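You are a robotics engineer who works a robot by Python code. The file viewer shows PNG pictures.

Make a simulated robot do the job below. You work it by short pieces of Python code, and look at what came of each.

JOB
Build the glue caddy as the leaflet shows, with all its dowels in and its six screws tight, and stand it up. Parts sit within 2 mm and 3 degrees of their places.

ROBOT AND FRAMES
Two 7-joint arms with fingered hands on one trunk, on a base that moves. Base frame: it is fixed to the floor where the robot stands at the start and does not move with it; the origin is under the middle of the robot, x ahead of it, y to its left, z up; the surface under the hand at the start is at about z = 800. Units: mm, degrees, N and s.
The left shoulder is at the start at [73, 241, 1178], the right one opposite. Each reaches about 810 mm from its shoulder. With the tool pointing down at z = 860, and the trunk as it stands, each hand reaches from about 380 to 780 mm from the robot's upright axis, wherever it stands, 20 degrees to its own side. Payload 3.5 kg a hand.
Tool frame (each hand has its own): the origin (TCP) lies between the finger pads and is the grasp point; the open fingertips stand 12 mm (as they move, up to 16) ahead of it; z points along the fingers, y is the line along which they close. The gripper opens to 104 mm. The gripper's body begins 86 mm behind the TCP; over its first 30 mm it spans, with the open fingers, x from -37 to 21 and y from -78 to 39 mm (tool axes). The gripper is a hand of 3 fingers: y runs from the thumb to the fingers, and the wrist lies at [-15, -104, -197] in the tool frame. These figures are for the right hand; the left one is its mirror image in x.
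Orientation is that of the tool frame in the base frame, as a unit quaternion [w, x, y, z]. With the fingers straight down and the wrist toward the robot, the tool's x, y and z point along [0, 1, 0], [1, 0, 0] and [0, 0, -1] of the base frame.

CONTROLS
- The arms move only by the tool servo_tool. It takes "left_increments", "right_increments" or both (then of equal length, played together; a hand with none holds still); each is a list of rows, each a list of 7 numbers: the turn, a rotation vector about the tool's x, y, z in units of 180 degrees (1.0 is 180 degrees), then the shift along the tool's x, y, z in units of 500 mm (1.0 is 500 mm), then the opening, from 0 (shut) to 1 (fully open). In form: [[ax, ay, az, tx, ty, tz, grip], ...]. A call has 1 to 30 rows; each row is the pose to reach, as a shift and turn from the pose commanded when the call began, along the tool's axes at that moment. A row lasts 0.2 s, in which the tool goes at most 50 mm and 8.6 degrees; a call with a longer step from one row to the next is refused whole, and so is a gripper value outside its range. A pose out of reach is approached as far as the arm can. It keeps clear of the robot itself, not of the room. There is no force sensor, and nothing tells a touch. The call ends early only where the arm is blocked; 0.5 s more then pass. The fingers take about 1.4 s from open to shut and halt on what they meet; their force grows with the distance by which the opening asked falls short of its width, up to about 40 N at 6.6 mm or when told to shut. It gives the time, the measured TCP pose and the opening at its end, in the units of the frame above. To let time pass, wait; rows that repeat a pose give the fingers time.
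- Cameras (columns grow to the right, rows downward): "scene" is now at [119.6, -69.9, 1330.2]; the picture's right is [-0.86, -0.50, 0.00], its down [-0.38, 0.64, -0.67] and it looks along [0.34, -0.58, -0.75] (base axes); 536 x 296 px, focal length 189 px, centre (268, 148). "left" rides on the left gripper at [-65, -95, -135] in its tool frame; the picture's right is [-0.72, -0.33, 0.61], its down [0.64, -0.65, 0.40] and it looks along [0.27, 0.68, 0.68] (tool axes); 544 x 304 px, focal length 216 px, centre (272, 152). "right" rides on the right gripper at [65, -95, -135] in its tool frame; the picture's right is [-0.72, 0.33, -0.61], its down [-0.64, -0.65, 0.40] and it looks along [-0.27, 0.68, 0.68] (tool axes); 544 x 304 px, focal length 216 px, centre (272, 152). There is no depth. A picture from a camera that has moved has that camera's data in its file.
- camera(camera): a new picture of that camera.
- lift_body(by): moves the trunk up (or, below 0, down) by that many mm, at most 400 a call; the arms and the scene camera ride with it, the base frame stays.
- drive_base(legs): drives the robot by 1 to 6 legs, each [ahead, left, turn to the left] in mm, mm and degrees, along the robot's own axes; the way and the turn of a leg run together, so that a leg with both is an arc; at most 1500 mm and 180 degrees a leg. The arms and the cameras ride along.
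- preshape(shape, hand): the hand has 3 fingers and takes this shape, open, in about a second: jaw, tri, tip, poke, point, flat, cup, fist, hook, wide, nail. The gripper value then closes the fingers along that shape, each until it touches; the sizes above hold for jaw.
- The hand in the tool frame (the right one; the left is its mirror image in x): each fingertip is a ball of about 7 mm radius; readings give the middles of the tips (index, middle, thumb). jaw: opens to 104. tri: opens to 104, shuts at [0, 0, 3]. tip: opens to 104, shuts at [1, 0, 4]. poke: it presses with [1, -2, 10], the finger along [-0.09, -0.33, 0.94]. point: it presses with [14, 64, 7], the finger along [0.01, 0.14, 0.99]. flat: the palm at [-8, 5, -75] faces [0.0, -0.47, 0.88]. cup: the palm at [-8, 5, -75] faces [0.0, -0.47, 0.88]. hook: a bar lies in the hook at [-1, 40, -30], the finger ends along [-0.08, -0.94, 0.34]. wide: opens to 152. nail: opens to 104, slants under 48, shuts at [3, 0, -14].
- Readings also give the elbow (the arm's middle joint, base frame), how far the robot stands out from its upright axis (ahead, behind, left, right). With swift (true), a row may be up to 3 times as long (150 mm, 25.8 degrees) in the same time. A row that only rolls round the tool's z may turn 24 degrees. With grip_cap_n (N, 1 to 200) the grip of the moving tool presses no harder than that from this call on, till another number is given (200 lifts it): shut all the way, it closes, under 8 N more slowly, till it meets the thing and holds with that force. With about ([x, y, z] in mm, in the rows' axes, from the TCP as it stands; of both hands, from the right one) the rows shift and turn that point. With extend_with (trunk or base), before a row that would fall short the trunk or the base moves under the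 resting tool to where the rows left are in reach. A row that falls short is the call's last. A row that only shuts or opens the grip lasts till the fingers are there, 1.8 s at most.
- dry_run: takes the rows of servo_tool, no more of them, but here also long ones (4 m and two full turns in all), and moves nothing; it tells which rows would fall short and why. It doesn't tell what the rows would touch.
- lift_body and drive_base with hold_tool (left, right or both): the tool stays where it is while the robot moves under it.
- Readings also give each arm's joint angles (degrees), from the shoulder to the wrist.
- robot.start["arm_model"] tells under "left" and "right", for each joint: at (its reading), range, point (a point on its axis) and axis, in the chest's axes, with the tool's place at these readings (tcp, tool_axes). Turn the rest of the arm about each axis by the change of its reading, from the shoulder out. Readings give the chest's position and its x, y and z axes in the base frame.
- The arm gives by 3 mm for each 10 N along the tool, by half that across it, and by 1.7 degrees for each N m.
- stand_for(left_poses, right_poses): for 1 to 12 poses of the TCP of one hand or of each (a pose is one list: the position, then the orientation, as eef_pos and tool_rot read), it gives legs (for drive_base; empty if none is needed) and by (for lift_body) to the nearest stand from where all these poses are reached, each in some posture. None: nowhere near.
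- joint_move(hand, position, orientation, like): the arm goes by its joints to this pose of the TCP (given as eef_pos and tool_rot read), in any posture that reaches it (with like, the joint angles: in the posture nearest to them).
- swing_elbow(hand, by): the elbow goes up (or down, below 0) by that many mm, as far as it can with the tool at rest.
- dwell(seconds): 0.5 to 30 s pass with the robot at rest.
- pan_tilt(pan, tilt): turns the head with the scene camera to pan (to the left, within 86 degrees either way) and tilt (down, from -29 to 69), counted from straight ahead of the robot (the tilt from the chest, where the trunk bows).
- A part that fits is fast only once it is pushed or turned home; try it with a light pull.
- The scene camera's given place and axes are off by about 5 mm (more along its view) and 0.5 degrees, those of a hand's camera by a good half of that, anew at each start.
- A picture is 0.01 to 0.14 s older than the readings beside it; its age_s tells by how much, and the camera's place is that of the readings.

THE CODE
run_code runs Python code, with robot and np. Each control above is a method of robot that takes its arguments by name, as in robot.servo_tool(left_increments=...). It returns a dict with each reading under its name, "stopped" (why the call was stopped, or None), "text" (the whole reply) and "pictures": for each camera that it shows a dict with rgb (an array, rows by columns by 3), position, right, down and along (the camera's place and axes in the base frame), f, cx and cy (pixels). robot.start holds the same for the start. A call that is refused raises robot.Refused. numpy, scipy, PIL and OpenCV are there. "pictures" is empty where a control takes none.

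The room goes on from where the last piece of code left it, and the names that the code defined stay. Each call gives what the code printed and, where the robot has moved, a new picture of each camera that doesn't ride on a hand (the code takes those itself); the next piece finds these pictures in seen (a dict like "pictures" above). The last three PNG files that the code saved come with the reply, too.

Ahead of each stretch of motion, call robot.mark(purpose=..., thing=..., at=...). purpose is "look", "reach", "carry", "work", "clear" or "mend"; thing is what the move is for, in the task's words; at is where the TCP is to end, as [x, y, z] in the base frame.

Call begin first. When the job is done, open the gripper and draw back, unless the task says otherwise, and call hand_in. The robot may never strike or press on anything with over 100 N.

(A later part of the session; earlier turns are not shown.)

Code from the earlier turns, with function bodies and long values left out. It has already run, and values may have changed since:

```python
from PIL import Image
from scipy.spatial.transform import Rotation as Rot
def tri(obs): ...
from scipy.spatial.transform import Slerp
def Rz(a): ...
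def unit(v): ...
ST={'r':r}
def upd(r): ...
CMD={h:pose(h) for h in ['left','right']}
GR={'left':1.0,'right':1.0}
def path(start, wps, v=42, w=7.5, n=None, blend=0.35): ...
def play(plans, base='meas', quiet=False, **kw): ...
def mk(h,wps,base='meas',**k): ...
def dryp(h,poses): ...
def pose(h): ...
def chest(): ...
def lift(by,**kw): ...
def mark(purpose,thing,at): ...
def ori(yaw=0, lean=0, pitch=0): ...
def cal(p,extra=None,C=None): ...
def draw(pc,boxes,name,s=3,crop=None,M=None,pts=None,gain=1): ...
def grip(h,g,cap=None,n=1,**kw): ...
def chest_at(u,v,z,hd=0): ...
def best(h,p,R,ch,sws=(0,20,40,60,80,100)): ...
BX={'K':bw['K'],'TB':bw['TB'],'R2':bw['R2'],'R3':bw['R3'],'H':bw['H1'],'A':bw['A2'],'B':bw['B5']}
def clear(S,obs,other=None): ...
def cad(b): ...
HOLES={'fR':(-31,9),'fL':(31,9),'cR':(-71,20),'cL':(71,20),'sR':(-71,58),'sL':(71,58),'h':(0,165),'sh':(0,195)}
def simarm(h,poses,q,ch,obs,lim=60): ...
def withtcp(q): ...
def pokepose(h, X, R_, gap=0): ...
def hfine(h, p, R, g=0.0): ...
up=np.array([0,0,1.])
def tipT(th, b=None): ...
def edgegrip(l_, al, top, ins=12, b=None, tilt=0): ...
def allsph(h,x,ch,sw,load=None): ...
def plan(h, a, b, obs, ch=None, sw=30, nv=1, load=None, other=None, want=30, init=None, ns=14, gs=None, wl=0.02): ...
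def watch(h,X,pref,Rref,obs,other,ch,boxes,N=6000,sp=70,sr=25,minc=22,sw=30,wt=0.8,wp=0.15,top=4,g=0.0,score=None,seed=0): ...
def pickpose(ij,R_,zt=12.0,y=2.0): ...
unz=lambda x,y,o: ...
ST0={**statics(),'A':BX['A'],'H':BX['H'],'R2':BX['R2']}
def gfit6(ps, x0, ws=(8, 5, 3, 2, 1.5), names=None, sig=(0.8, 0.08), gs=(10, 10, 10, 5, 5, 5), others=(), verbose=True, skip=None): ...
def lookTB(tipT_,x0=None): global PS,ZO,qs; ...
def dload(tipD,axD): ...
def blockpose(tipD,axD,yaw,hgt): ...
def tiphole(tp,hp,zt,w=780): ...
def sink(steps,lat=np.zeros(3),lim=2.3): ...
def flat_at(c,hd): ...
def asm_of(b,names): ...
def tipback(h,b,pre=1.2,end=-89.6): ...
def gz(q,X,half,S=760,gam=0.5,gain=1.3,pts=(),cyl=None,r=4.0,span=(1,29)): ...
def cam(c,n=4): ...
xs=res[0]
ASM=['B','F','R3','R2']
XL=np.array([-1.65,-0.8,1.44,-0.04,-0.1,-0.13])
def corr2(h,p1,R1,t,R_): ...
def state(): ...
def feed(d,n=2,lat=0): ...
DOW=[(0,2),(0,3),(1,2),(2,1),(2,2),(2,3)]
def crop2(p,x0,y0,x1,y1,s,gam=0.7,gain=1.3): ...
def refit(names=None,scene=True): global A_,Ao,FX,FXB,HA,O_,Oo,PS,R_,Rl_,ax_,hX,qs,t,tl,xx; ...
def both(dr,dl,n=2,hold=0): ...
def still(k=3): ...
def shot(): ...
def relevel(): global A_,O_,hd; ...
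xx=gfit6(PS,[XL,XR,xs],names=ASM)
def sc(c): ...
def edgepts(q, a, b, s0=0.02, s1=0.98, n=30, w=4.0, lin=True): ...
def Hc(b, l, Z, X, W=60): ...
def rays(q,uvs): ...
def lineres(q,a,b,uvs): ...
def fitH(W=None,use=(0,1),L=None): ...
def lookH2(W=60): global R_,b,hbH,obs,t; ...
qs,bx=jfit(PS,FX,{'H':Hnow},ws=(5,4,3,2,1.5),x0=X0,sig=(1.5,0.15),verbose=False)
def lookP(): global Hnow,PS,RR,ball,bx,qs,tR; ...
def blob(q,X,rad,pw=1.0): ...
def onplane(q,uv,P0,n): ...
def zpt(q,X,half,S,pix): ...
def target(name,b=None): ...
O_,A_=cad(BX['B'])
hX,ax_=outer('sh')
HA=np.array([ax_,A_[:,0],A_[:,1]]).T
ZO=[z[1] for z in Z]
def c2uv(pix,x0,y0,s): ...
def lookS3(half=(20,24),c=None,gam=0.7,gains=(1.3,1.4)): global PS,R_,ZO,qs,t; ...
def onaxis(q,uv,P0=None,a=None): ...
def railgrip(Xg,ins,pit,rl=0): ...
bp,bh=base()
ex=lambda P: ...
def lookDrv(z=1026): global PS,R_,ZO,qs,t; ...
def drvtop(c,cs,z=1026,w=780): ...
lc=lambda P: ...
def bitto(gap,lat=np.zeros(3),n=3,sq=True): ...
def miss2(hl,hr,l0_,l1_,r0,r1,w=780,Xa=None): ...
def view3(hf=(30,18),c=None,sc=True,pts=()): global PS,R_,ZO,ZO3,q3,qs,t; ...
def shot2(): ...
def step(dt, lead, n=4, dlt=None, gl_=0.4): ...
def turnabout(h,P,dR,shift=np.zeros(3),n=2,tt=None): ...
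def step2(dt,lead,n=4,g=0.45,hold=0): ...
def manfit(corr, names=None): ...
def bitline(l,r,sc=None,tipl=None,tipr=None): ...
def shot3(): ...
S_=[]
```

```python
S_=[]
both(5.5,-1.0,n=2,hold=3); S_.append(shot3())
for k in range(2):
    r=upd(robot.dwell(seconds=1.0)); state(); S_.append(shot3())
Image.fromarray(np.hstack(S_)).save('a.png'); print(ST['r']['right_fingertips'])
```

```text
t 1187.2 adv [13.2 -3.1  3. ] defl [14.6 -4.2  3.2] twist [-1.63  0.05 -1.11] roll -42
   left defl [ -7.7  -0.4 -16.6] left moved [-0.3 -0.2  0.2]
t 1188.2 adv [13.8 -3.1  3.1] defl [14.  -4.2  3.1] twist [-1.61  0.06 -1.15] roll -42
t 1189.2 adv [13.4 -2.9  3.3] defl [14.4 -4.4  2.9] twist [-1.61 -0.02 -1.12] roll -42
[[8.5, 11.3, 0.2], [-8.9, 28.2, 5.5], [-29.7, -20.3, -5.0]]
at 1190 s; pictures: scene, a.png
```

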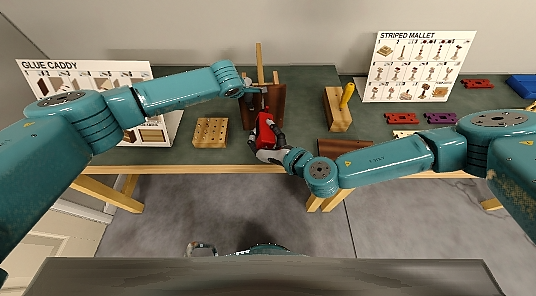

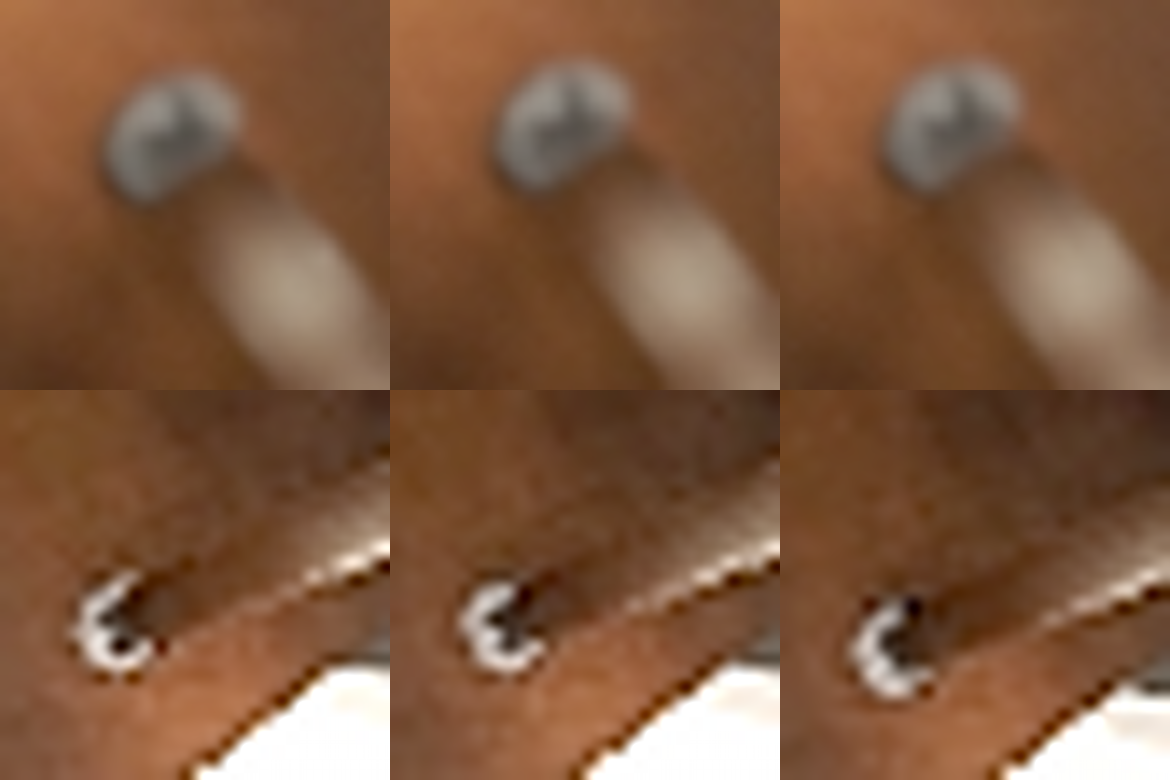

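```python
p0,R0=CMD['right']; pm=pose('right')[0]; p1,R1=CMD['left']
tr=pm+HA@[-3,0.5,-1.5]
mark('clear','screw',tr-ax_*30)
play({'right':[((p0+tr)/2,R0,0),(tr,R0,0),(tr+HA@[-8,0,0],R0,0),(tr+HA@[-22,0,0],R0,0),(tr+HA@[-32,0,0],R0,0)],'left':[(p1+ax_*2,R1,0),(p1+ax_*4,R1,0),(p1+ax_*5+up*6,R1,0),(p1+ax_*6+up*12,R1,0),(p1+ax_*6+up*13,R1,0)]},'cmd',quiet=True); state()
refit(names=ASM); print(A_[2].round(3),BX['B'][0],'heading',np.degrees(np.arctan2(A_[1,2],A_[0,2])),ST['r']['right_fingertips'])
Image.fromarray(np.hstack([gz(qs[0],O_+A_@[0,203,-8],34,S=780,gam=0.7,gain=1.3,pts=[hX,O_+A_@[9,209.3,0],O_+A_@[-9,209.3,0]])[0],gz(qs[1],hX,14,S=780,gam=0.6,gain=1.4)[0]])).save('c.png')
view3((64,30),c=hX-ax_*50,pts=[hX-ax_*k for k in(0,20,40,60)])
```

```text
t 1191.8 adv [-19.3  -0.7   0.5] defl [-2.3 -1.7  1.3] twist [ 0.21 -0.22  0.16] roll -40
assembly moved [ 0.39 -0.37  0.32 -0.08  0.06  0.84]
[-0.  1. -0.] [ 559.55 -363.73  904.83] heading 4.123873440620923 [[12.7, 11.6, 2.1], [-7.3, 28.2, 5.0], [-26.4, -21.3, -3.5]]
at 1192 s; pictures: scene, c.png, a.png, b.png
```

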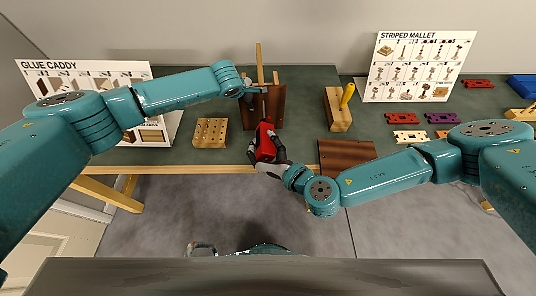

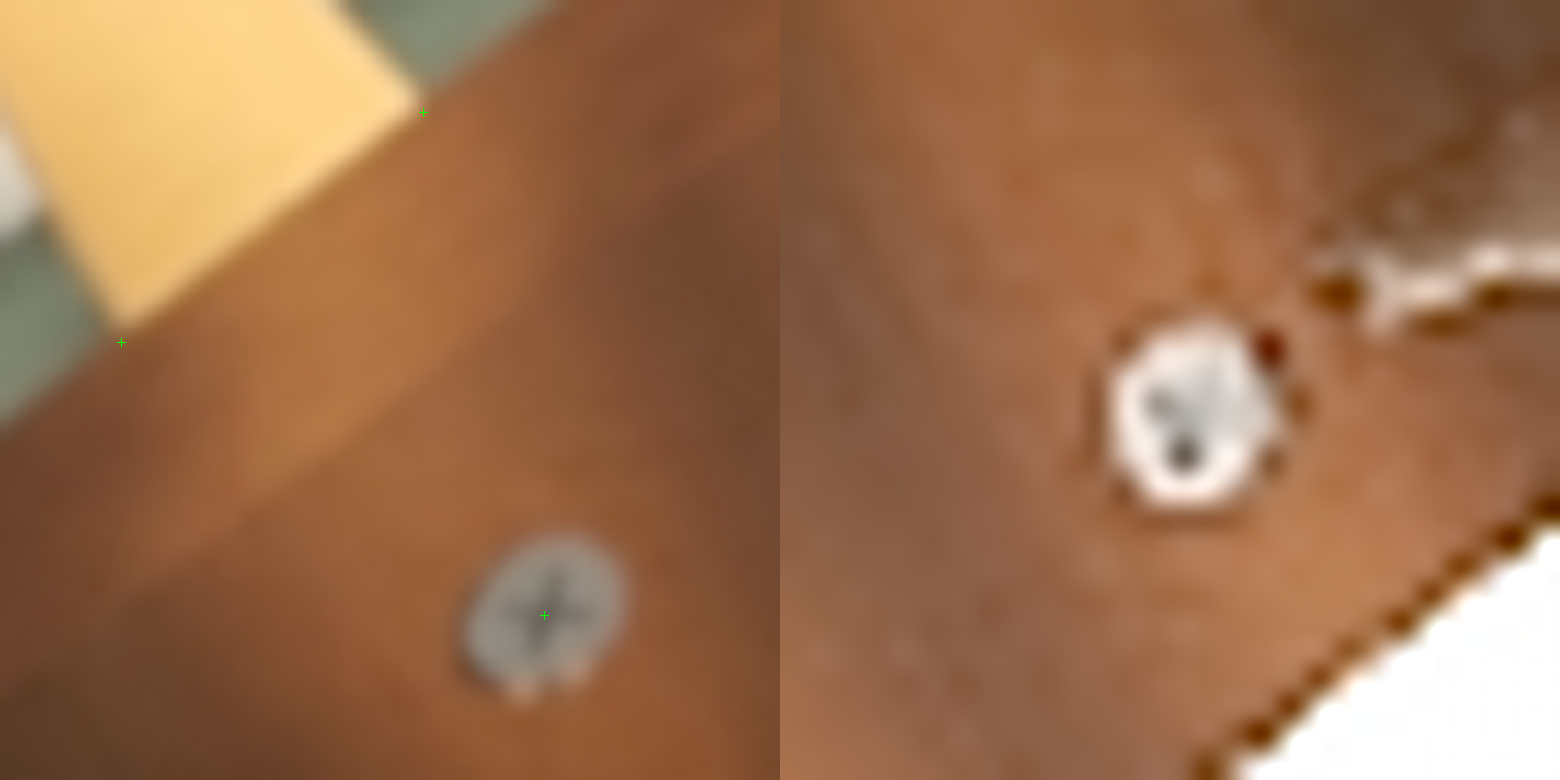

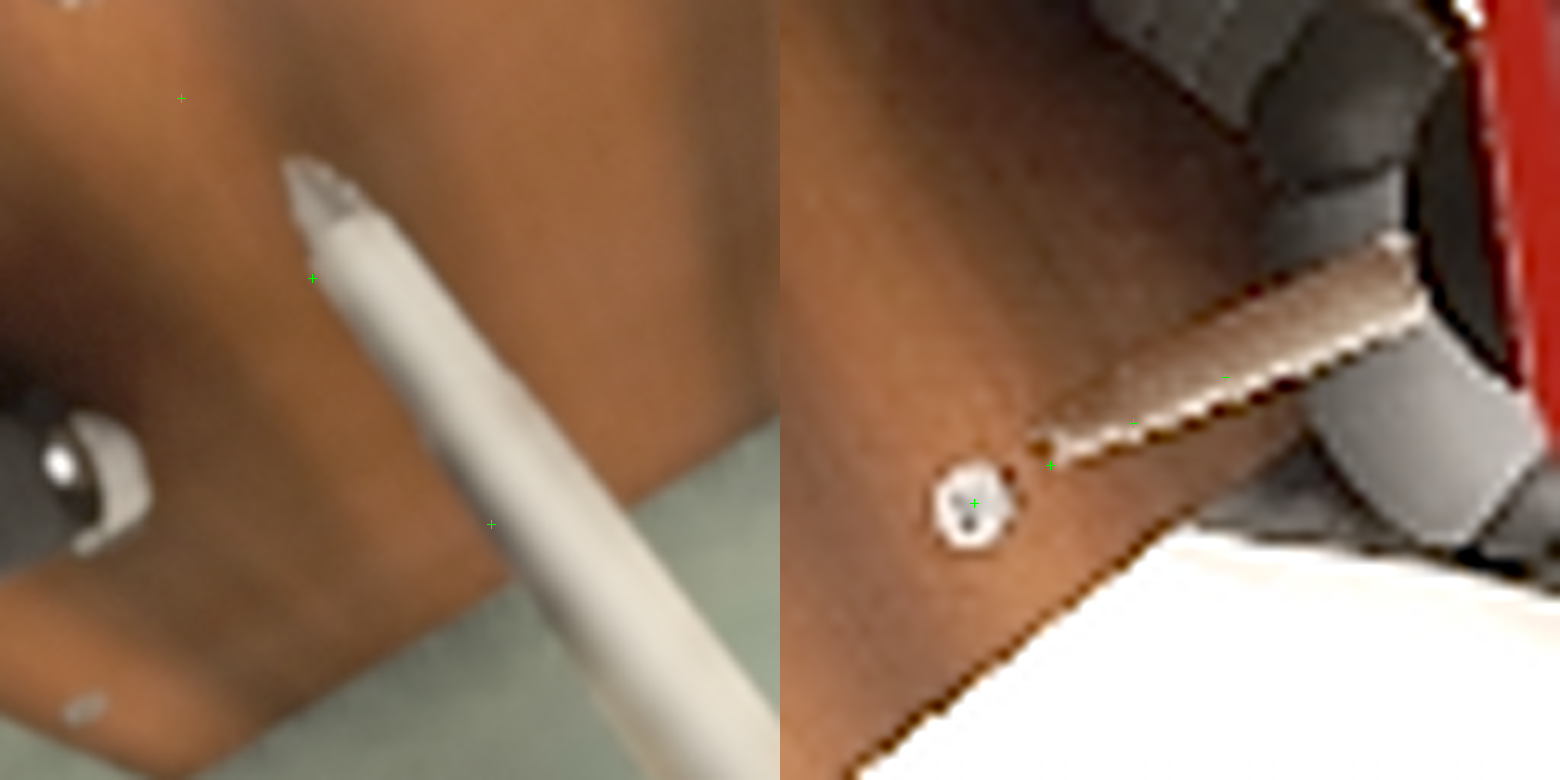

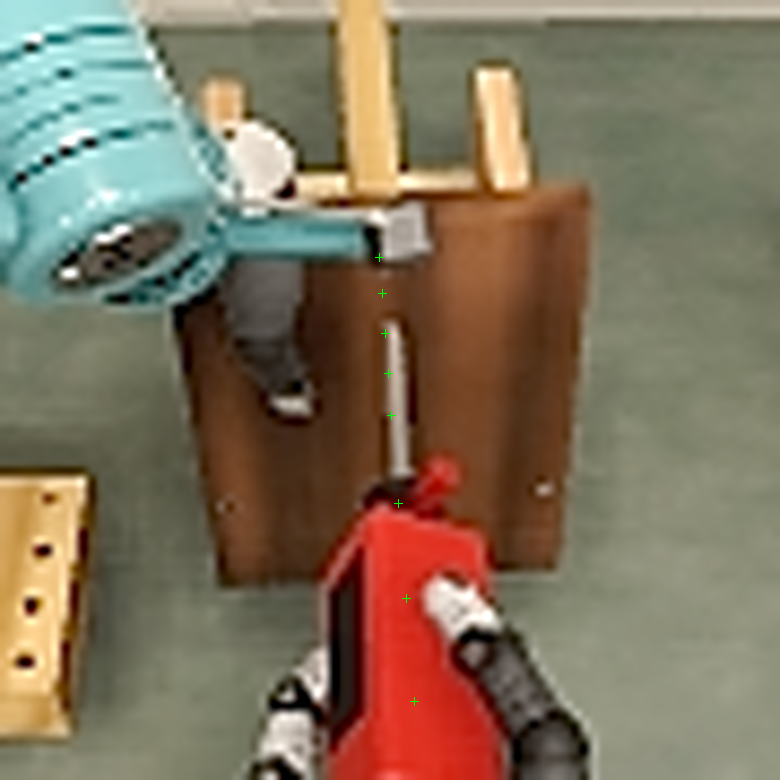

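```python
tipD,axD=bitline([(715,770),(292,162)],[(1415,278),(1040,437)]); ld=dload(tipD,axD)
relevel()
obs=dict(ST0); obs.pop('red'); obs.update({k:BX[k] for k in ASM})
pB,RB=blockpose(tipD,axD,-32,20); print(pB,best('right',pB,RB,chest_at(bp[0],bp[1],1186,bh))[:2],allsph('right',(pB,RB,0.3),chest_at(bp[0],bp[1],1186,bh),80)[1])
pr,Rr=CMD['right']; sl=Slerp([0,1],Rot.from_matrix([Rr,RB]))
pe,Re=edgegrip(40,-55,'fingers',17); preL=(pe+A_[:,1]*46,Re,0.45)
othL=np.vstack([allsph('left',(*pose('left'),0.4),chest(),80)[0],allsph('left',preL,chest(),60)[0]])
WR=plan('right',(pr,Rr,0.0),(pB,RB,0.0),obs,ch=chest_at(bp[0],bp[1],1240,bh),want=32,sw=60,load=ld,other=othL,init=[(np.array([375,-545,1016.]),sl(0.15).as_matrix(),0.0),(np.array([600,-690,1125.]),sl(0.65).as_matrix(),0.0)],ns=20)
PA=mk('right',WR[:2],'cmd'); q_=simarm('right',PA,np.array(ST['r']['right_joint angles']),chest(),obs); dryp('right',PA)
PB2=path(WR[1],WR[2:]); simarm('right',PB2,q_,chest_at(bp[0],bp[1],1186,bh),obs)
lc=lambda P:[round(min(clear(np.c_[x[0]+ld[:,:3]@x[1].T,ld[:,3]],obs,othL).values())) for x in P]
print(lc(PA),lc(PB2))
pl,Rl0=CMD['left']; GR['left']=0.42
PL=mk('left',[(pl-Rl0[:,2]*70,Rl0,0.45),preL],'cmd'); GR['left']=0; simarm('left',PL,np.array(ST['r']['left_joint angles']),chest(),obs)
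print([round(min(clear(hfine('left',*x),{k:obs[k] for k in ASM}).values())) for x in PL])
```

```text
dir [ 1.   -0.04 -0.04] tip-hole [-28.4  -3.9  -3.5] tool [ -4.  -10.1 150.2] [ 0.05 -0.08  1.  ] res [np.float64(0.0), np.float64(0.0)] [-0.  0.]
centre [ 559.5 -363.7  904.8] heading 4.12 [-0.  1. -0.]
[ 679.82 -656.76 1039.7 ] [(41, 100, array([ 107.,   18., -100.,   45.,   63.,  -72.,   63.])), (37, 80, array([ 99.,  18., -79.,  45.,  46., -78.,  58.]))] 558.7765108918258
via [([364.0, -542.0, 1015.0], 15), ([592.0, -674.0, 1138.0], 4)] viol 1.5
 n 17 err 0.0 jm 16 [ 80.  44. -78. 100.  12. -75.  41.] sw 81 elbow [ 226. -814. 1232.] {}
every row is in reach
right fingertips at the last pose, as now bent (base frame): [[316.0, -839.0, 1137.0], [325.0, -857.0, 1153.0], [272.0, -860.0, 1151.0]]
 n 9 err 0.0 jm 27 [ 93.  16. -61.  45.  31. -82.  53.] sw 62 elbow [ 316. -684. 1168.] {}
[30, 36, 60, 99, 96, 69, 48, 35, 33, 32, 34, 41, 50, 54, 42, 32, 27] [28, 31, 36, 44, 41, 41, 37, 23, 17]
 n 9 err 0.0 jm 43 [ 63.  37. -70.  85.  63. -26.  71.] sw 73 elbow [ 224.   15. 1160.] {'B': (4, 0), 'H': (38, 0)}
[7, 12, 13, 13, 13, 13, 15, 19, 21]
at 1192 s; pictures: scene
```

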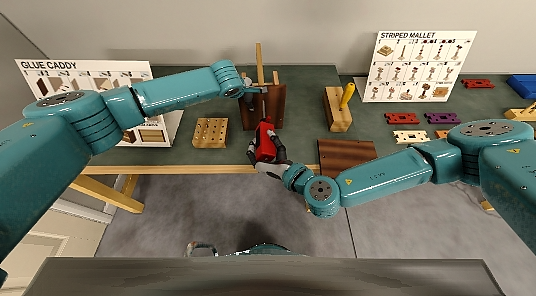

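```python
grip('left',0.45)
PL=mk('left',[(pl-Rl0[:,2]*52+A_[:,0]*2,Rl0,0.45),(pe+A_[:,1]*4,Re,0.45)],'cmd',n=10); print([round(min(clear(hfine('left',*x),{k:obs[k] for k in ASM}).values())) for x in PL])
mark('carry','screwdriver',pB-up*80)
r=play({'right':PA,'left':PL},'cmd'); print('short' in r['text'],ST['r']['right_fingertips'])
r=lift(-100,hold_tool='both')
PB2=mk('right',WR[2:],'cmd'); dryp('right',PB2); print(lc(PB2))
r=play({'right':PB2},'cmd'); print('short' in r['text'],ST['r']['right_fingertips'])
t,R_=lookTB(tipD)
```

```text
left p [ 557.72 -327.49  930.9 ] z [ 0.01 -0.18 -0.98] y [ 1.    0.05 -0.  ] open 45.1 cmd-meas [-1.24 -0.32 -4.04] 0.22 q [71.7, 18.5, -85.4, 72.7, 39.0, -56.6, 73.2]
t 1193.6 stopped None
tips [[-5.9, 29.9, 3.3], [9.9, 30.0, 4.2], [0.1, -30.8, 2.9]]
[4, 12, 12, 13, 13, 13, 13, 13, 13, 13]
right p [ 591.23 -673.45 1140.2 ] z [ 0.45 -0.56 -0.7 ] y [0.89 0.24 0.38] open 22.9 cmd-meas [ 0.63 -0.66 -2.08] 0.23 q [78.3, 43.7, -75.4, 100.7, 10.8, -76.3, 39.3]
left p [ 556.93 -324.14  999.2 ] z [ 0.06 -0.82 -0.57] y [ 1.    0.07 -0.  ] open 45.1 cmd-meas [-0.26  0.31 -2.  ] 0.16 q [61.8, 35.3, -74.4, 80.4, 64.8, -19.2, 67.5]
t 1197.5 stopped None
False [[10.4, 12.2, 2.3], [-8.0, 25.8, 5.4], [-29.5, -21.2, -3.8]]
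chest [   2.89 -383.25 1189.8 ] pitch 8.2 [-280.0, 474.0] stopped None
every row is in reach
right fingertips at the last pose, as now bent (base frame): [[404.0, -867.0, 1037.0], [399.0, -886.0, 1037.0], [354.0, -861.0, 1044.0]]
[28, 30, 35, 43, 42, 41, 38, 23, 17]
right p [ 680.38 -657.4  1040.1 ] z [ 0.03 -0.08 -1.  ] y [ 0.84 -0.53  0.07] open 23.0 cmd-meas [-0.57  0.64 -0.4 ] 0.47 q [91.3, 15.9, -57.9, 45.4, 28.7, -83.3, 51.9]
t 1202.0 stopped None
False [[7.6, 13.7, 3.4], [-7.9, 25.7, 5.5], [-29.5, -21.2, -3.8]]
scene [ 0.13  0.55 -0.18 -0.07 -0.    0.  ] [(41, 0.08), 0, 0]
right [ 0.11  2.22 -2.11 -0.15 -0.01 -0.07] [(59, 0.15), 0, 0]
no slip: tip-hole [-3.3  1.1 18.9]
at 1202 s; pictures: scene, a.png
```

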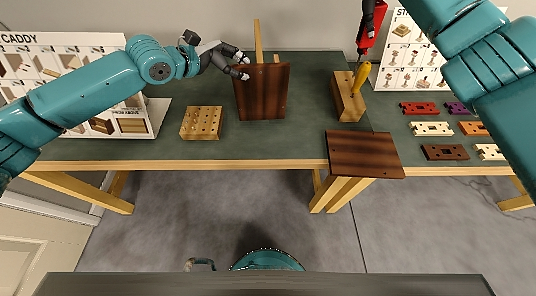

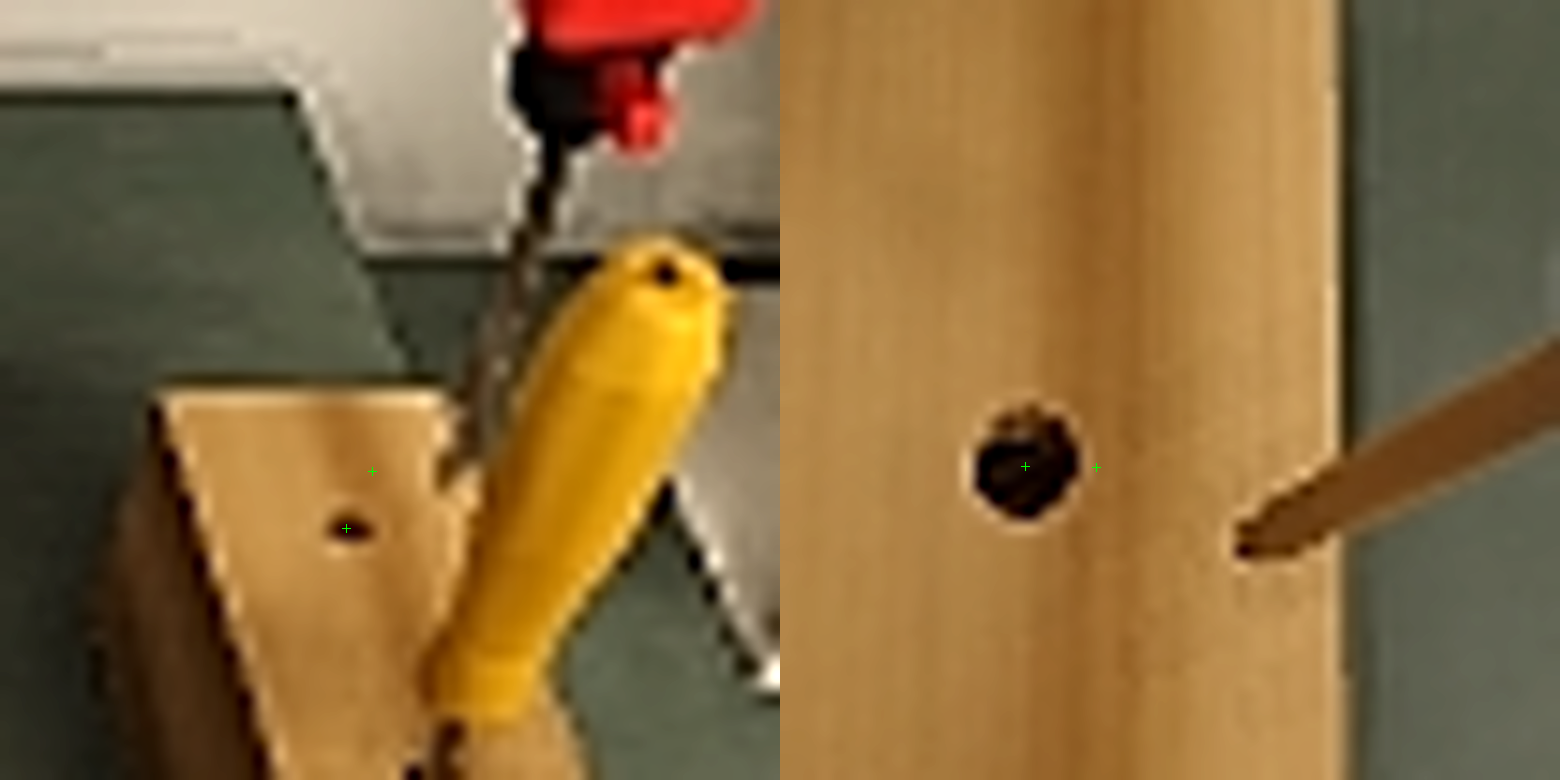

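```python
X,Hh=tiphole((1235,545),(1025,465),149.5)
X2,e=tri([(qs[0],*unz(447,485,ZO[0])),(qs[1],*unz(1235-780,545,ZO[1]))]); print(R_.T@(X2-t),e)
pinch=tipD-axD*150.2/axD[2]; tipD=R_.T@(X-t); axD=unit(tipD-pinch); print(pinch,tipD,axD)
p1,R1=blockpose(tipD,axD,-32,6); pc,Rc=corr2('right',p1,R1,t,R_)
PR=mk('right',[(pc,Rc,0.0)],'cmd',n=4); dryp('right',PR)
r=play({'right':PR},'cmd'); print(ST['r']['right_fingertips'])
t,R_=lookTB(tipD,x0=[q['x'] for q in qs])
```

```text
tip tool [-19.7  -9.4 149.5] tip-hole [-11.3 -12.5  20.4] hole [ 675.  -667.5  869.6]
[-20.31  -9.17 149.15] [array([-0.2,  0.1]), array([0.6, 0. ])]
[-11.79   1.53  -0.03] [-19.7   -9.43 149.5 ] [-0.05 -0.07  1.  ]
every row is in reach
right fingertips at the last pose, as now bent (base frame): [[407.0, -868.0, 1026.0], [401.0, -886.0, 1024.0], [356.0, -862.0, 1028.0]]
right p [ 681.63 -657.01 1026.6 ] z [ 0.1   0.01 -0.99] y [ 0.84 -0.53  0.08] open 22.3 cmd-meas [0.54 0.07 0.73] 0.58 q [87.2, 20.1, -55.3, 52.6, 29.6, -80.6, 55.7]
t 1203.3 stopped None
[[6.7, 14.1, 3.4], [-9.7, 26.3, 4.7], [-29.1, -21.8, -3.8]]
scene [ 0.12  0.82 -0.26 -0.06 -0.01  0.01] [(41, 0.06), 0, 0]
right [ 0.22  1.39 -0.56 -0.08 -0.   -0.04] [(42, 0.16), 0, 0]
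no slip: tip-hole [1.4 1.1 5.1]
at 1203 s; pictures: scene, a.png
```

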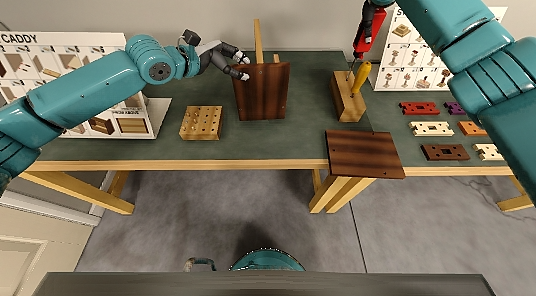

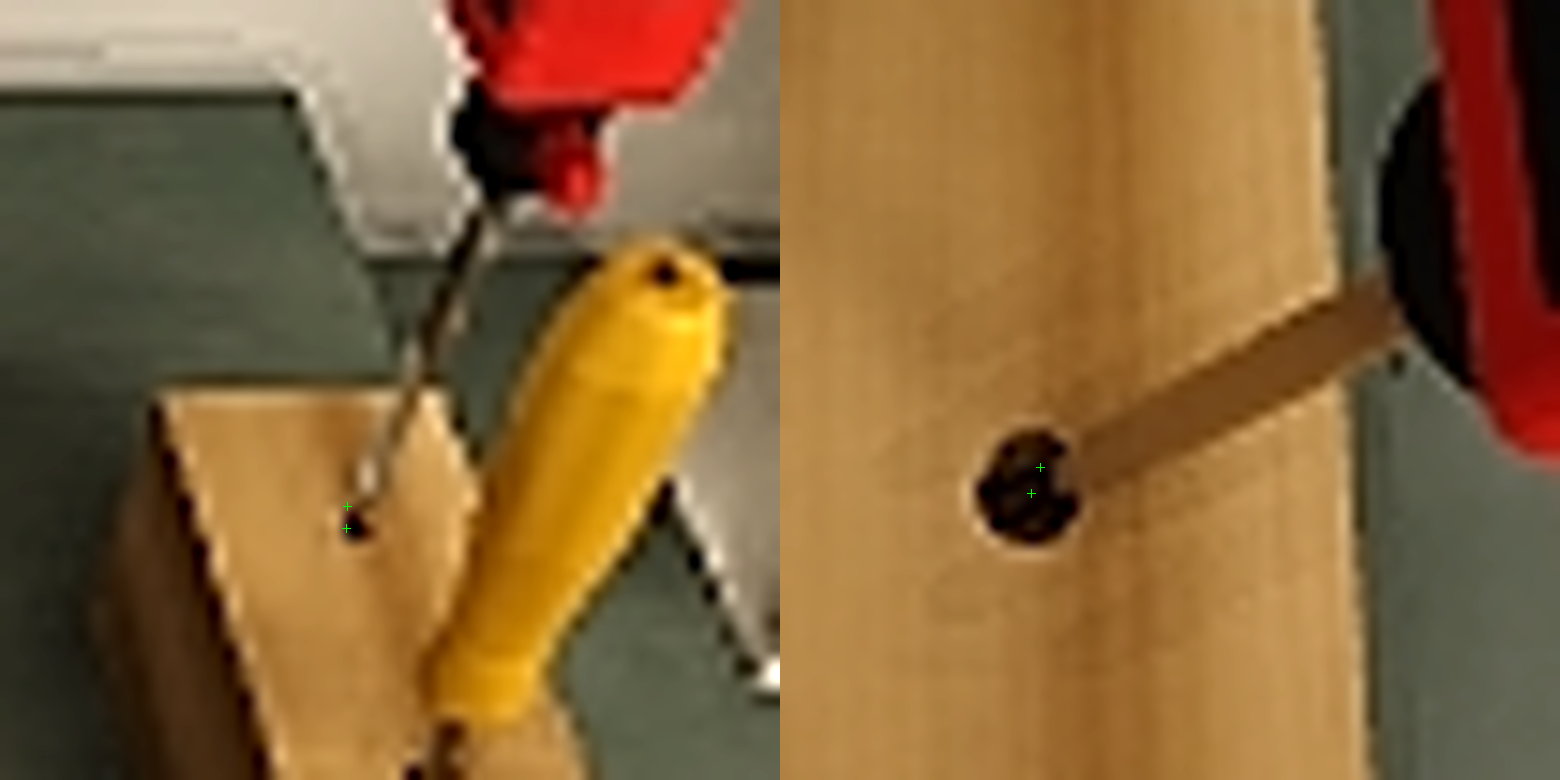

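```python
X,Hh=tiphole((1057,478),(1029,488),149.5); lat=-(X-Hh)*[1,1,0]
ok=sink([(-3,1),(-12,2),(-25,2),(-20,2)],lat=lat,lim=4.2)
if ok: ok=sink([(-5,1),(-3,1)],lim=2.0)
t,R_=lookTB(tipD,x0=[q['x'] for q in qs])
```

```text
tip tool [-21.8  -9.4 149.5] tip-hole [-0.2 -0.8  4.9] hole [ 675.4 -667.3  869.6]
[ 681.7 -654.4 1025.8] [ 0.7 -1.7 -1.5] -38
[ 682.3 -654.6 1012.4] [ 0.1 -1.5 -0.1] -44
[ 681.1 -655.2  988.4] [ 1.2 -0.9 -1.1] -44
[ 683.6 -655.   967.1] [-1.3 -1.1  0.2] -44
[ 682.5 -654.2  962.8] [-0.1 -1.9 -0.5] -44
[ 683.  -653.9  960.4] [-0.6 -2.2 -1.1] -44
scene [ 0.01  0.78 -0.63 -0.04 -0.   -0.01] [(41, 0.06), 0, 0]
right [ 0.72  2.09 -0.36 -0.1   0.02 -0.01] [(49, 0.06), 0, 0]
no slip: tip-hole [  1.9   1.7 -60. ]
at 1209 s; pictures: scene, a.png
```

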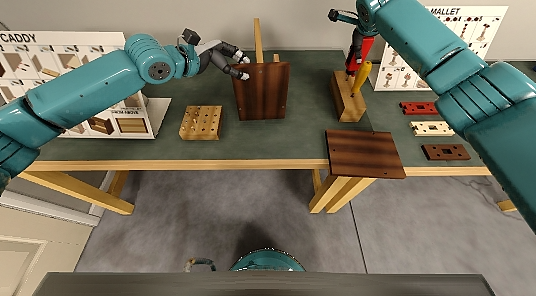

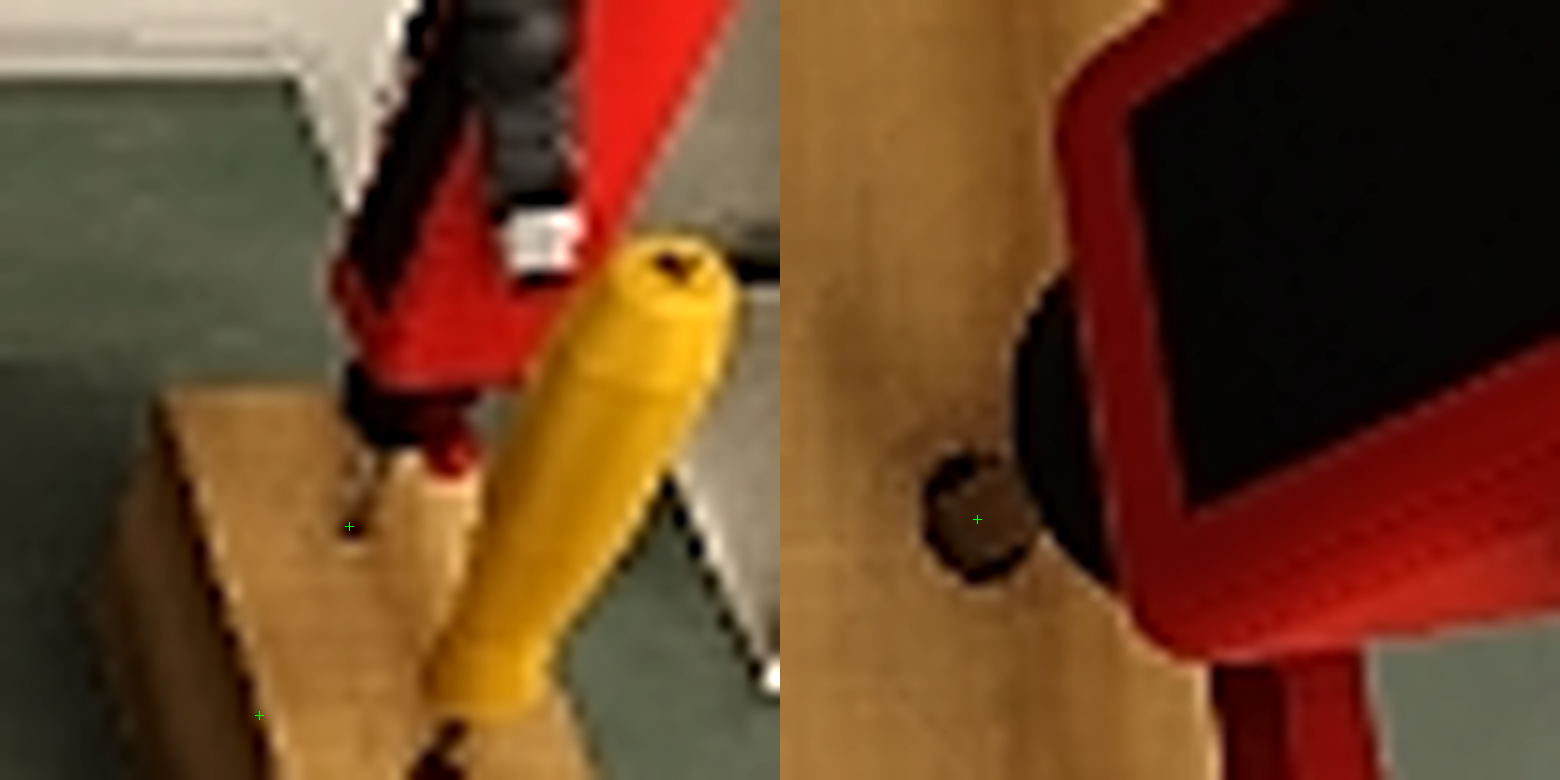

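```python
sink([(-3.0,1)],lim=3)
mark('clear','screwdriver',CMD['right'][0]+up*108)
grip('right',0.78)
t,R_=lookTB(tipD,x0=[q['x'] for q in qs])
p=cam('right',4); Image.fromarray(crop2(p,0,0,544,304,2,0.8,1.1)).save('b.png')
```

```text
[ 683.5 -655.4  957.6] [-1.1 -0.7 -1.3] -44
right p [ 682.82 -655.14  957.8 ] z [ 0.1   0.01 -0.99] y [ 0.84 -0.53  0.08] open 80.5 cmd-meas [-0.48 -0.95 -1.47] 0.44 q [81.3, 20.4, -58.1, 52.2, 28.1, -74.1, 59.7]
t 1211.0 stopped None
tips [[6.3, 47.8, 4.5], [-11.1, 47.8, 4.0], [0.2, -47.6, 2.8]]
scene [-0.13  0.86 -0.77 -0.03  0.   -0.02] [(41, 0.08), 0, 0]
right [ 0.15  1.21 -1.32 -0.1   0.04  0.03] [(50, 0.19), 0, 0]
no slip: tip-hole [  1.    1.9 -63.2]
at 1211 s; pictures: scene, a.png, b.png
```

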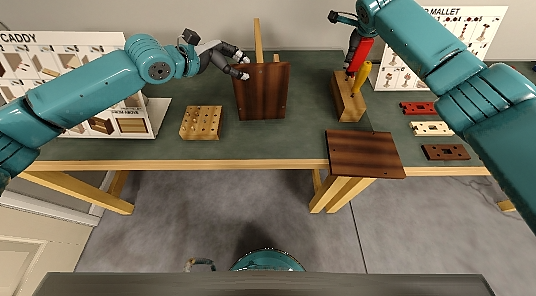

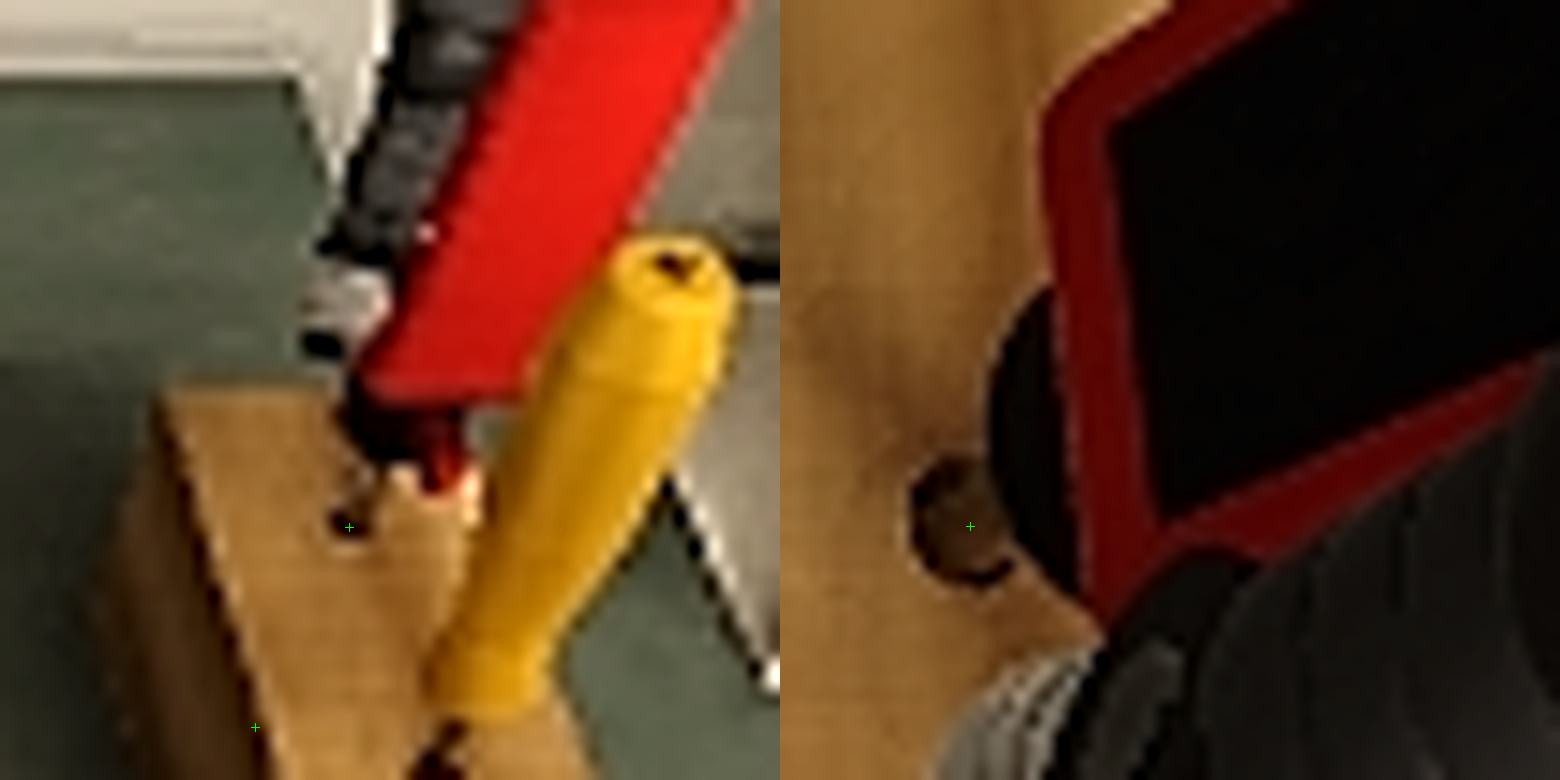

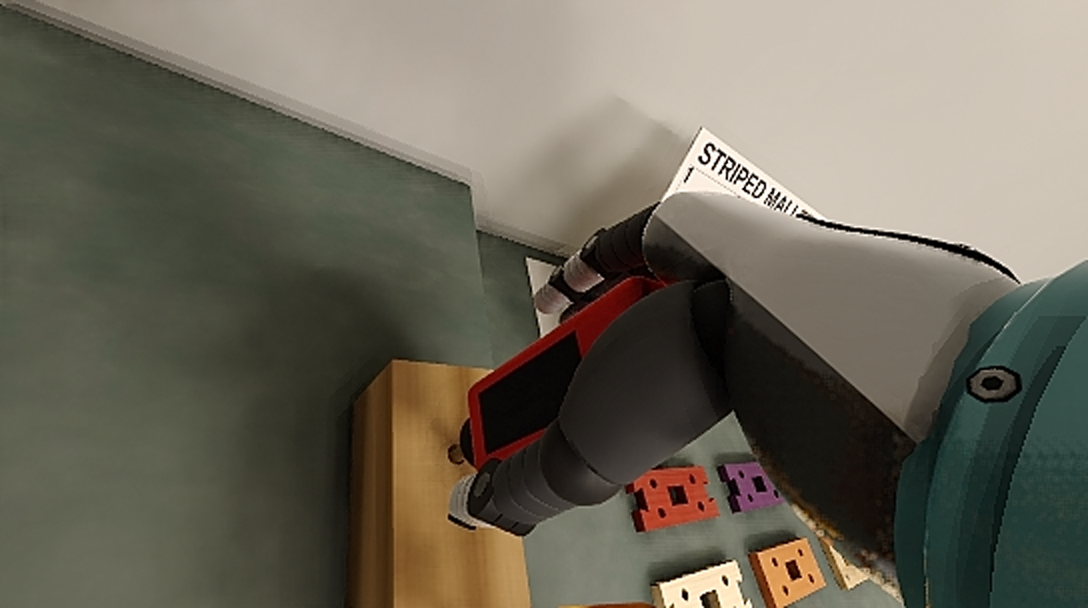

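```python
Bf=(*tipT(-90,BX['B'])(BX['B'][0],BX['B'][1]),BX['B'][2]); print(Bf[0]); Bf=flat_at(Bf[0]+[-6,0,0],4.1); AF=asm_of(Bf,ASM)
def top(n,b=None):
    O_,A_=cad(b or BX['B']); return O_+A_@[*HOLES[n],250]
TOPS=['cL','fL','fR','cR','h']; print({n:top(n,Bf).round(0).tolist() for n in TOPS})
chH=chest_at(bp[0],bp[1],1290,bh)
obsF=dict(ST0); obsF.update(AF)
Rdw=ori(-45)
for n in TOPS:
    p_=top(n,Bf)+up*2-Rdw@[0,4,28]; print(n,best('left',p_,Rdw,chH)[:2],round(allsph('left',(p_,Rdw,0.1),chH,60)[1]))
for ij in DOW:
    p_=pickpose(ij,Rdw,12.5); print(ij,best('left',p_,Rdw,chH)[:1],round(allsph('left',(p_,Rdw,0.1),chH,60)[1]))
for yw_,pt in((60,25),(45,10),(60,10),(30,0)):
  print(yw_,pt,[best('right',pokepose('right',top(n,Bf)+up*20,ori(yw_,0,pt)),ori(yw_,0,pt),chH)[0][:2] for n in TOPS])
othD=np.vstack([allsph('left',(top(n,Bf)+up*2-Rdw@[0,4,28],Rdw,0.2),chH,60)[0] for n in TOPS])
Xs=np.array([top(n,Bf)+up*h_ for n in TOPS for h_ in(1,14)])
Wc=watch('right',Xs,np.array([540,-540,1080.]),ori(75,0,20),obsF,othD,chH,list(AF.values()),top=5,minc=25,sw=70,wt=0.5,score=lambda c:abs(c['position'][2]-1140)*0.6+abs(c['position'][0]-480)*0.5)
for p_,R_ in Wc[:3]: print(best('right',p_,R_,chH)[:2])
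```

```text
[ 445.84 -371.93  809.2 ]
{'cL': [520.0, -295.0, 1068.0], 'fL': [533.0, -335.0, 1068.0], 'fR': [538.0, -395.0, 1068.0], 'cR': [530.0, -437.0, 1068.0], 'h': [380.0, -376.0, 1068.0]}
cL [(54, 80, array([ 88.,  33., -78.,  87.,  78., -61.,   9.])), (45, 100, array([ 104.,   33., -102.,   87.,   91.,  -47.,   11.]))] 461
fL [(48, 80, array([ 89.,  25., -79.,  80.,  77., -61.,  10.])), (46, 100, array([ 102.,   25., -101.,   80.,   91.,  -48.,   12.]))] 482
fR [(38, 80, array([ 90.,  15., -80.,  72.,  75., -61.,  13.])), (38, 100, array([ 101.,   15., -100.,   72.,   89.,  -48.,   15.]))] 503
cR [(32, 80, array([ 90.,   9., -80.,  69.,  72., -61.,  17.])), (32, 100, array([101.,   9., -99.,  69.,  87., -49.,  19.]))] 511
h [(26, 60, array([ 69.,  24., -60., 118.,  54., -87.,  34.])), (26, 80, array([ 86.,  30., -79., 118.,  61., -72.,  44.]))] 349
(0, 2) [(67, 80, array([ 52.,  45., -68.,  77.,  76., -38., -22.]))] 489
(0, 3) [(69, 80, array([ 50.,  47., -65.,  75.,  81., -39., -29.]))] 495
(1, 2) [(63, 80, array([ 56.,  40., -71.,  67.,  83., -38., -29.]))] 515
(2, 2) [(53, 60, array([ 51.,  30., -50.,  55.,  75., -49., -40.]))] 542
(2, 3) [(50, 60, array([ 51.,  31., -48.,  52.,  78., -50., -46.]))] 546
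60 25 [(40, 80), (45, 80), (53, 80), (58, 80), (21, 20)]
45 10 [(32, 80), (38, 80), (47, 80), (54, 80), (22, 40)]
60 10 [(32, 80), (37, 80), (46, 80), (53, 80), (27, 40)]
30 0 [(24, 80), (30, 80), (40, 80), (47, 80), (27, 80)]
329 tcp [ 535. -496. 1022.] z [-0.01  0.64 -0.77] y [0.62 0.6  0.49] cam [ 426. -609. 1107.] dist 254 turn 33
329 tcp [ 509. -497. 1021.] z [-0.09  0.59 -0.8 ] y [0.7  0.61 0.37] cam [ 409. -600. 1125.] dist 254 turn 37
329 tcp [ 523. -495. 1017.] z [-0.09  0.64 -0.76] y [0.67 0.61 0.43] cam [ 424. -608. 1112.] dist 254 turn 36
330 tcp [ 527. -495. 1013.] z [-0.17  0.66 -0.73] y [0.65 0.63 0.43] cam [ 439. -618. 1107.] dist 259 turn 37
331 tcp [ 525. -497. 1019.] z [-0.07  0.66 -0.75] y [0.7  0.57 0.43] cam [ 422. -607. 1112.] dist 255 turn 38
[(52, 80, array([ 68.,  37., -74.,  64., -35.,  41., 120.])), (48, 40, array([ 49.,  25., -30.,  64., 102., -60., -44.]))]
[(55, 60, array([ 54.,  36., -49.,  74., 109., -50., -31.])), (50, 40, array([ 46.,  27., -29.,  74.,  92., -62., -28.]))]
[(48, 40, array([ 49.,  25., -30.,  64., 100., -62., -39.])), (48, 100, array([ 80.,  38., -99.,  64.,  -9.,  39., 112.]))]
at 1211 s; pictures: none, as the robot has not moved
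```

```python
pw,Rw=Wc[2]
obs=dict(ST0); obs.update({k:BX[k] for k in ASM}); obs.update({k+'f':v for k,v in AF.items()})
pr,Rr=CMD['right']; u1=(pr+up*104,Rr,0.78); sb=(pw+[0,-32,10],Rw,0.3)
WR=plan('right',u1,sb,obs,want=28,sw=80,init=[(np.array([600,-590,1075.]),Slerp([0,1],Rot.from_matrix([Rr,Rw]))(0.5).as_matrix(),0.5)],ns=14)
PR=mk('right',[u1]+WR,'cmd',blend=0.25); simarm('right',PR,np.array(ST['r']['right_joint angles']),chest(),obs); dryp('right',PR)
ob2={k:v for k,v in obs.items() if k!='red'}; ob2['red']=(np.array([676.5,-665,961.]),Rz(10),(38,38,130))
print([round(min(clear(hfine('right',*x),ob2).values())) for x in PR])
PS=[cam('left',8),cam('scene',6)]; xx_=gfit6(PS,[XL,xs],names=ASM); relevel(); tl,Rl_=withtcp(cal(PS[0],xx_[0]))['tcp']
pe,Re=edgegrip(40,-55,'fingers',17); pc,Rc=corr2('left',pe,Re,tl,Rl_); print(pc-CMD['left'][0])
```

```text
via [([600.0, -590.0, 1075.0], 0)] viol 0.0
 n 16 err 0.0 jm 32 [ 56.  35. -28.  82. 101. -66. -20.] sw 44 elbow [ 227. -786. 1032.] {'yellow': (27, 0), 'red': (0, 0)}
every row is in reach
right fingertips at the last pose, as now bent (base frame): [[330.0, -661.0, 1045.0], [338.0, -673.0, 1037.0], [251.0, -697.0, 1002.0]]
[8, 13, 24, 30, 31, 33, 40, 52, 64, 77, 82, 85, 83, 70, 59, 54]
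assembly moved [ 0.11 -0.46  0.26  0.59  0.12  0.31]
centre [ 559.7 -364.2  905.5] heading 4.43 [ 0.01  1.   -0.  ]
[-2.21 -2.1  -6.66]
at 1211 s; pictures: scene
```

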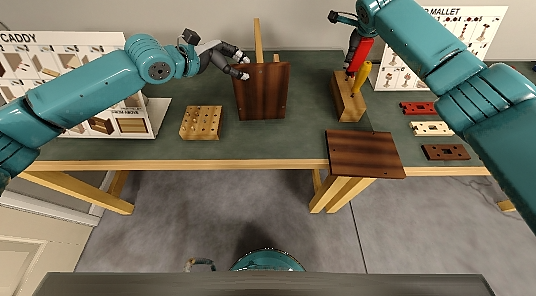

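```python
PL=mk('left',[(pc,Rc,0.36)],'cmd',n=3)
r=play({'right':PR,'left':PL},'cmd'); print('short' in r['text'])
mark('reach','caddy',pe)
grip('left',0.0,cap=35)
refit(names=ASM); relevel(); BU=BX['B']; print((A_.T@(tl-O_)).round(1),(CMD['left'][0]-pose('left')[0]).round(1))
PT=tipback('left',BU,pre=3.8); dryp('left',PT); simarm('left',PT,np.array(ST['r']['left_joint angles']),chest(),ST0)
print(PT[-1][0])
```

```text
right p [ 523.19 -526.58 1027.5 ] z [-0.09  0.64 -0.76] y [0.67 0.6  0.43] open 29.3 cmd-meas [ 0.3  -0.18 -0.57] 0.37 q [56.7, 36.6, -29.6, 82.4, 102.6, -64.5, -20.0]
left p [ 554.11 -325.69  992.7 ] z [ 0.06 -0.82 -0.57] y [ 1.    0.07 -0.  ] open 36.7 cmd-meas [ 0.08 -0.55  0.34] 0.12 q [69.6, 41.6, -67.1, 97.9, 56.9, -33.7, 81.4]
t 1215.5 stopped None
False
left p [ 554.78 -323.6   992.1 ] z [ 0.06 -0.82 -0.57] y [ 1.    0.07 -0.  ] open 10.9 cmd-meas [-0.6  -2.64  0.94] 0.2 q [69.5, 41.6, -67.1, 97.9, 56.7, -33.7, 81.6]
t 1217.4 stopped None
tips [[-5.6, 12.5, 4.8], [10.4, 13.5, 3.9], [-0.1, -13.4, 1.7]]
assembly moved [-2.03  0.29  0.81  0.12  0.07 -0.11]
centre [ 557.6 -363.9  906. ] heading 4.31 [ 0.  1. -0.]
[ 40.4 193.1  -8.1] [-0.6 -2.6  0.9]
every row is in reach
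left fingertips at the last pose, as now bent (base frame): [[198.0, -455.0, 823.0], [214.0, -450.0, 824.0], [202.0, -452.0, 797.0]]
 n 19 err 0.0 jm 22 [  3.   3. -13.  63. -28.  78.  32.] sw 4 elbow [  26. -133.  881.] {'table': (17, 18)}
[ 353.58 -341.38  809.95]
at 1217 s; pictures: scene
```

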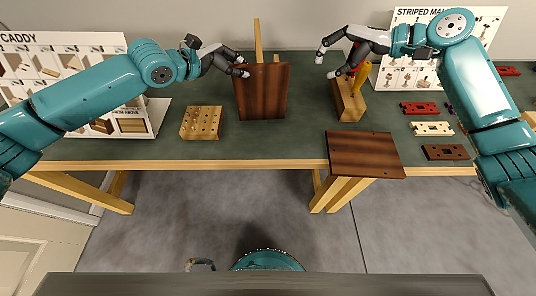

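```python
mark('work','caddy',PT[-1][0])
r=play({'left':PT},'cmd'); print('short' in r['text'])
Bf=(*tipT(-90,BU)(BU[0],BU[1]),BU[2]); BX.update(asm_of(flat_at(Bf[0]+[-3,0,0],4.3),ASM))
refit(names=ASM); print(BX['B'][0],'heading',np.degrees(np.arctan2(-A_[1,1],-A_[0,1])),A_[2].round(3),(A_.T@(tl-O_)).round(1))
Image.fromarray(np.vstack([draw(p,{k:BX[k] for k in ASM},None,2,gain=1.2) for p in qs[:2]])).save('a.png')
```

```text
left p [ 351.59 -340.37  808.7 ] z [ 0.63 -0.78  0.  ] y [-0. -0.  1.] open 11.7 cmd-meas [ 1.99 -1.    1.25] 0.71 q [4.5, 5.7, -18.0, 61.8, -23.3, 77.7, 29.3]
t 1221.7 stopped None
False
assembly moved [-7.46 -2.41 -1.61 -0.2   0.22 -0.49]
[ 433.49 -374.88  807.59] heading 3.8137498082786556 [-0.  0.  1.] [ 40.1 183.8  -6.6]
at 1222 s; pictures: scene, a.png
```

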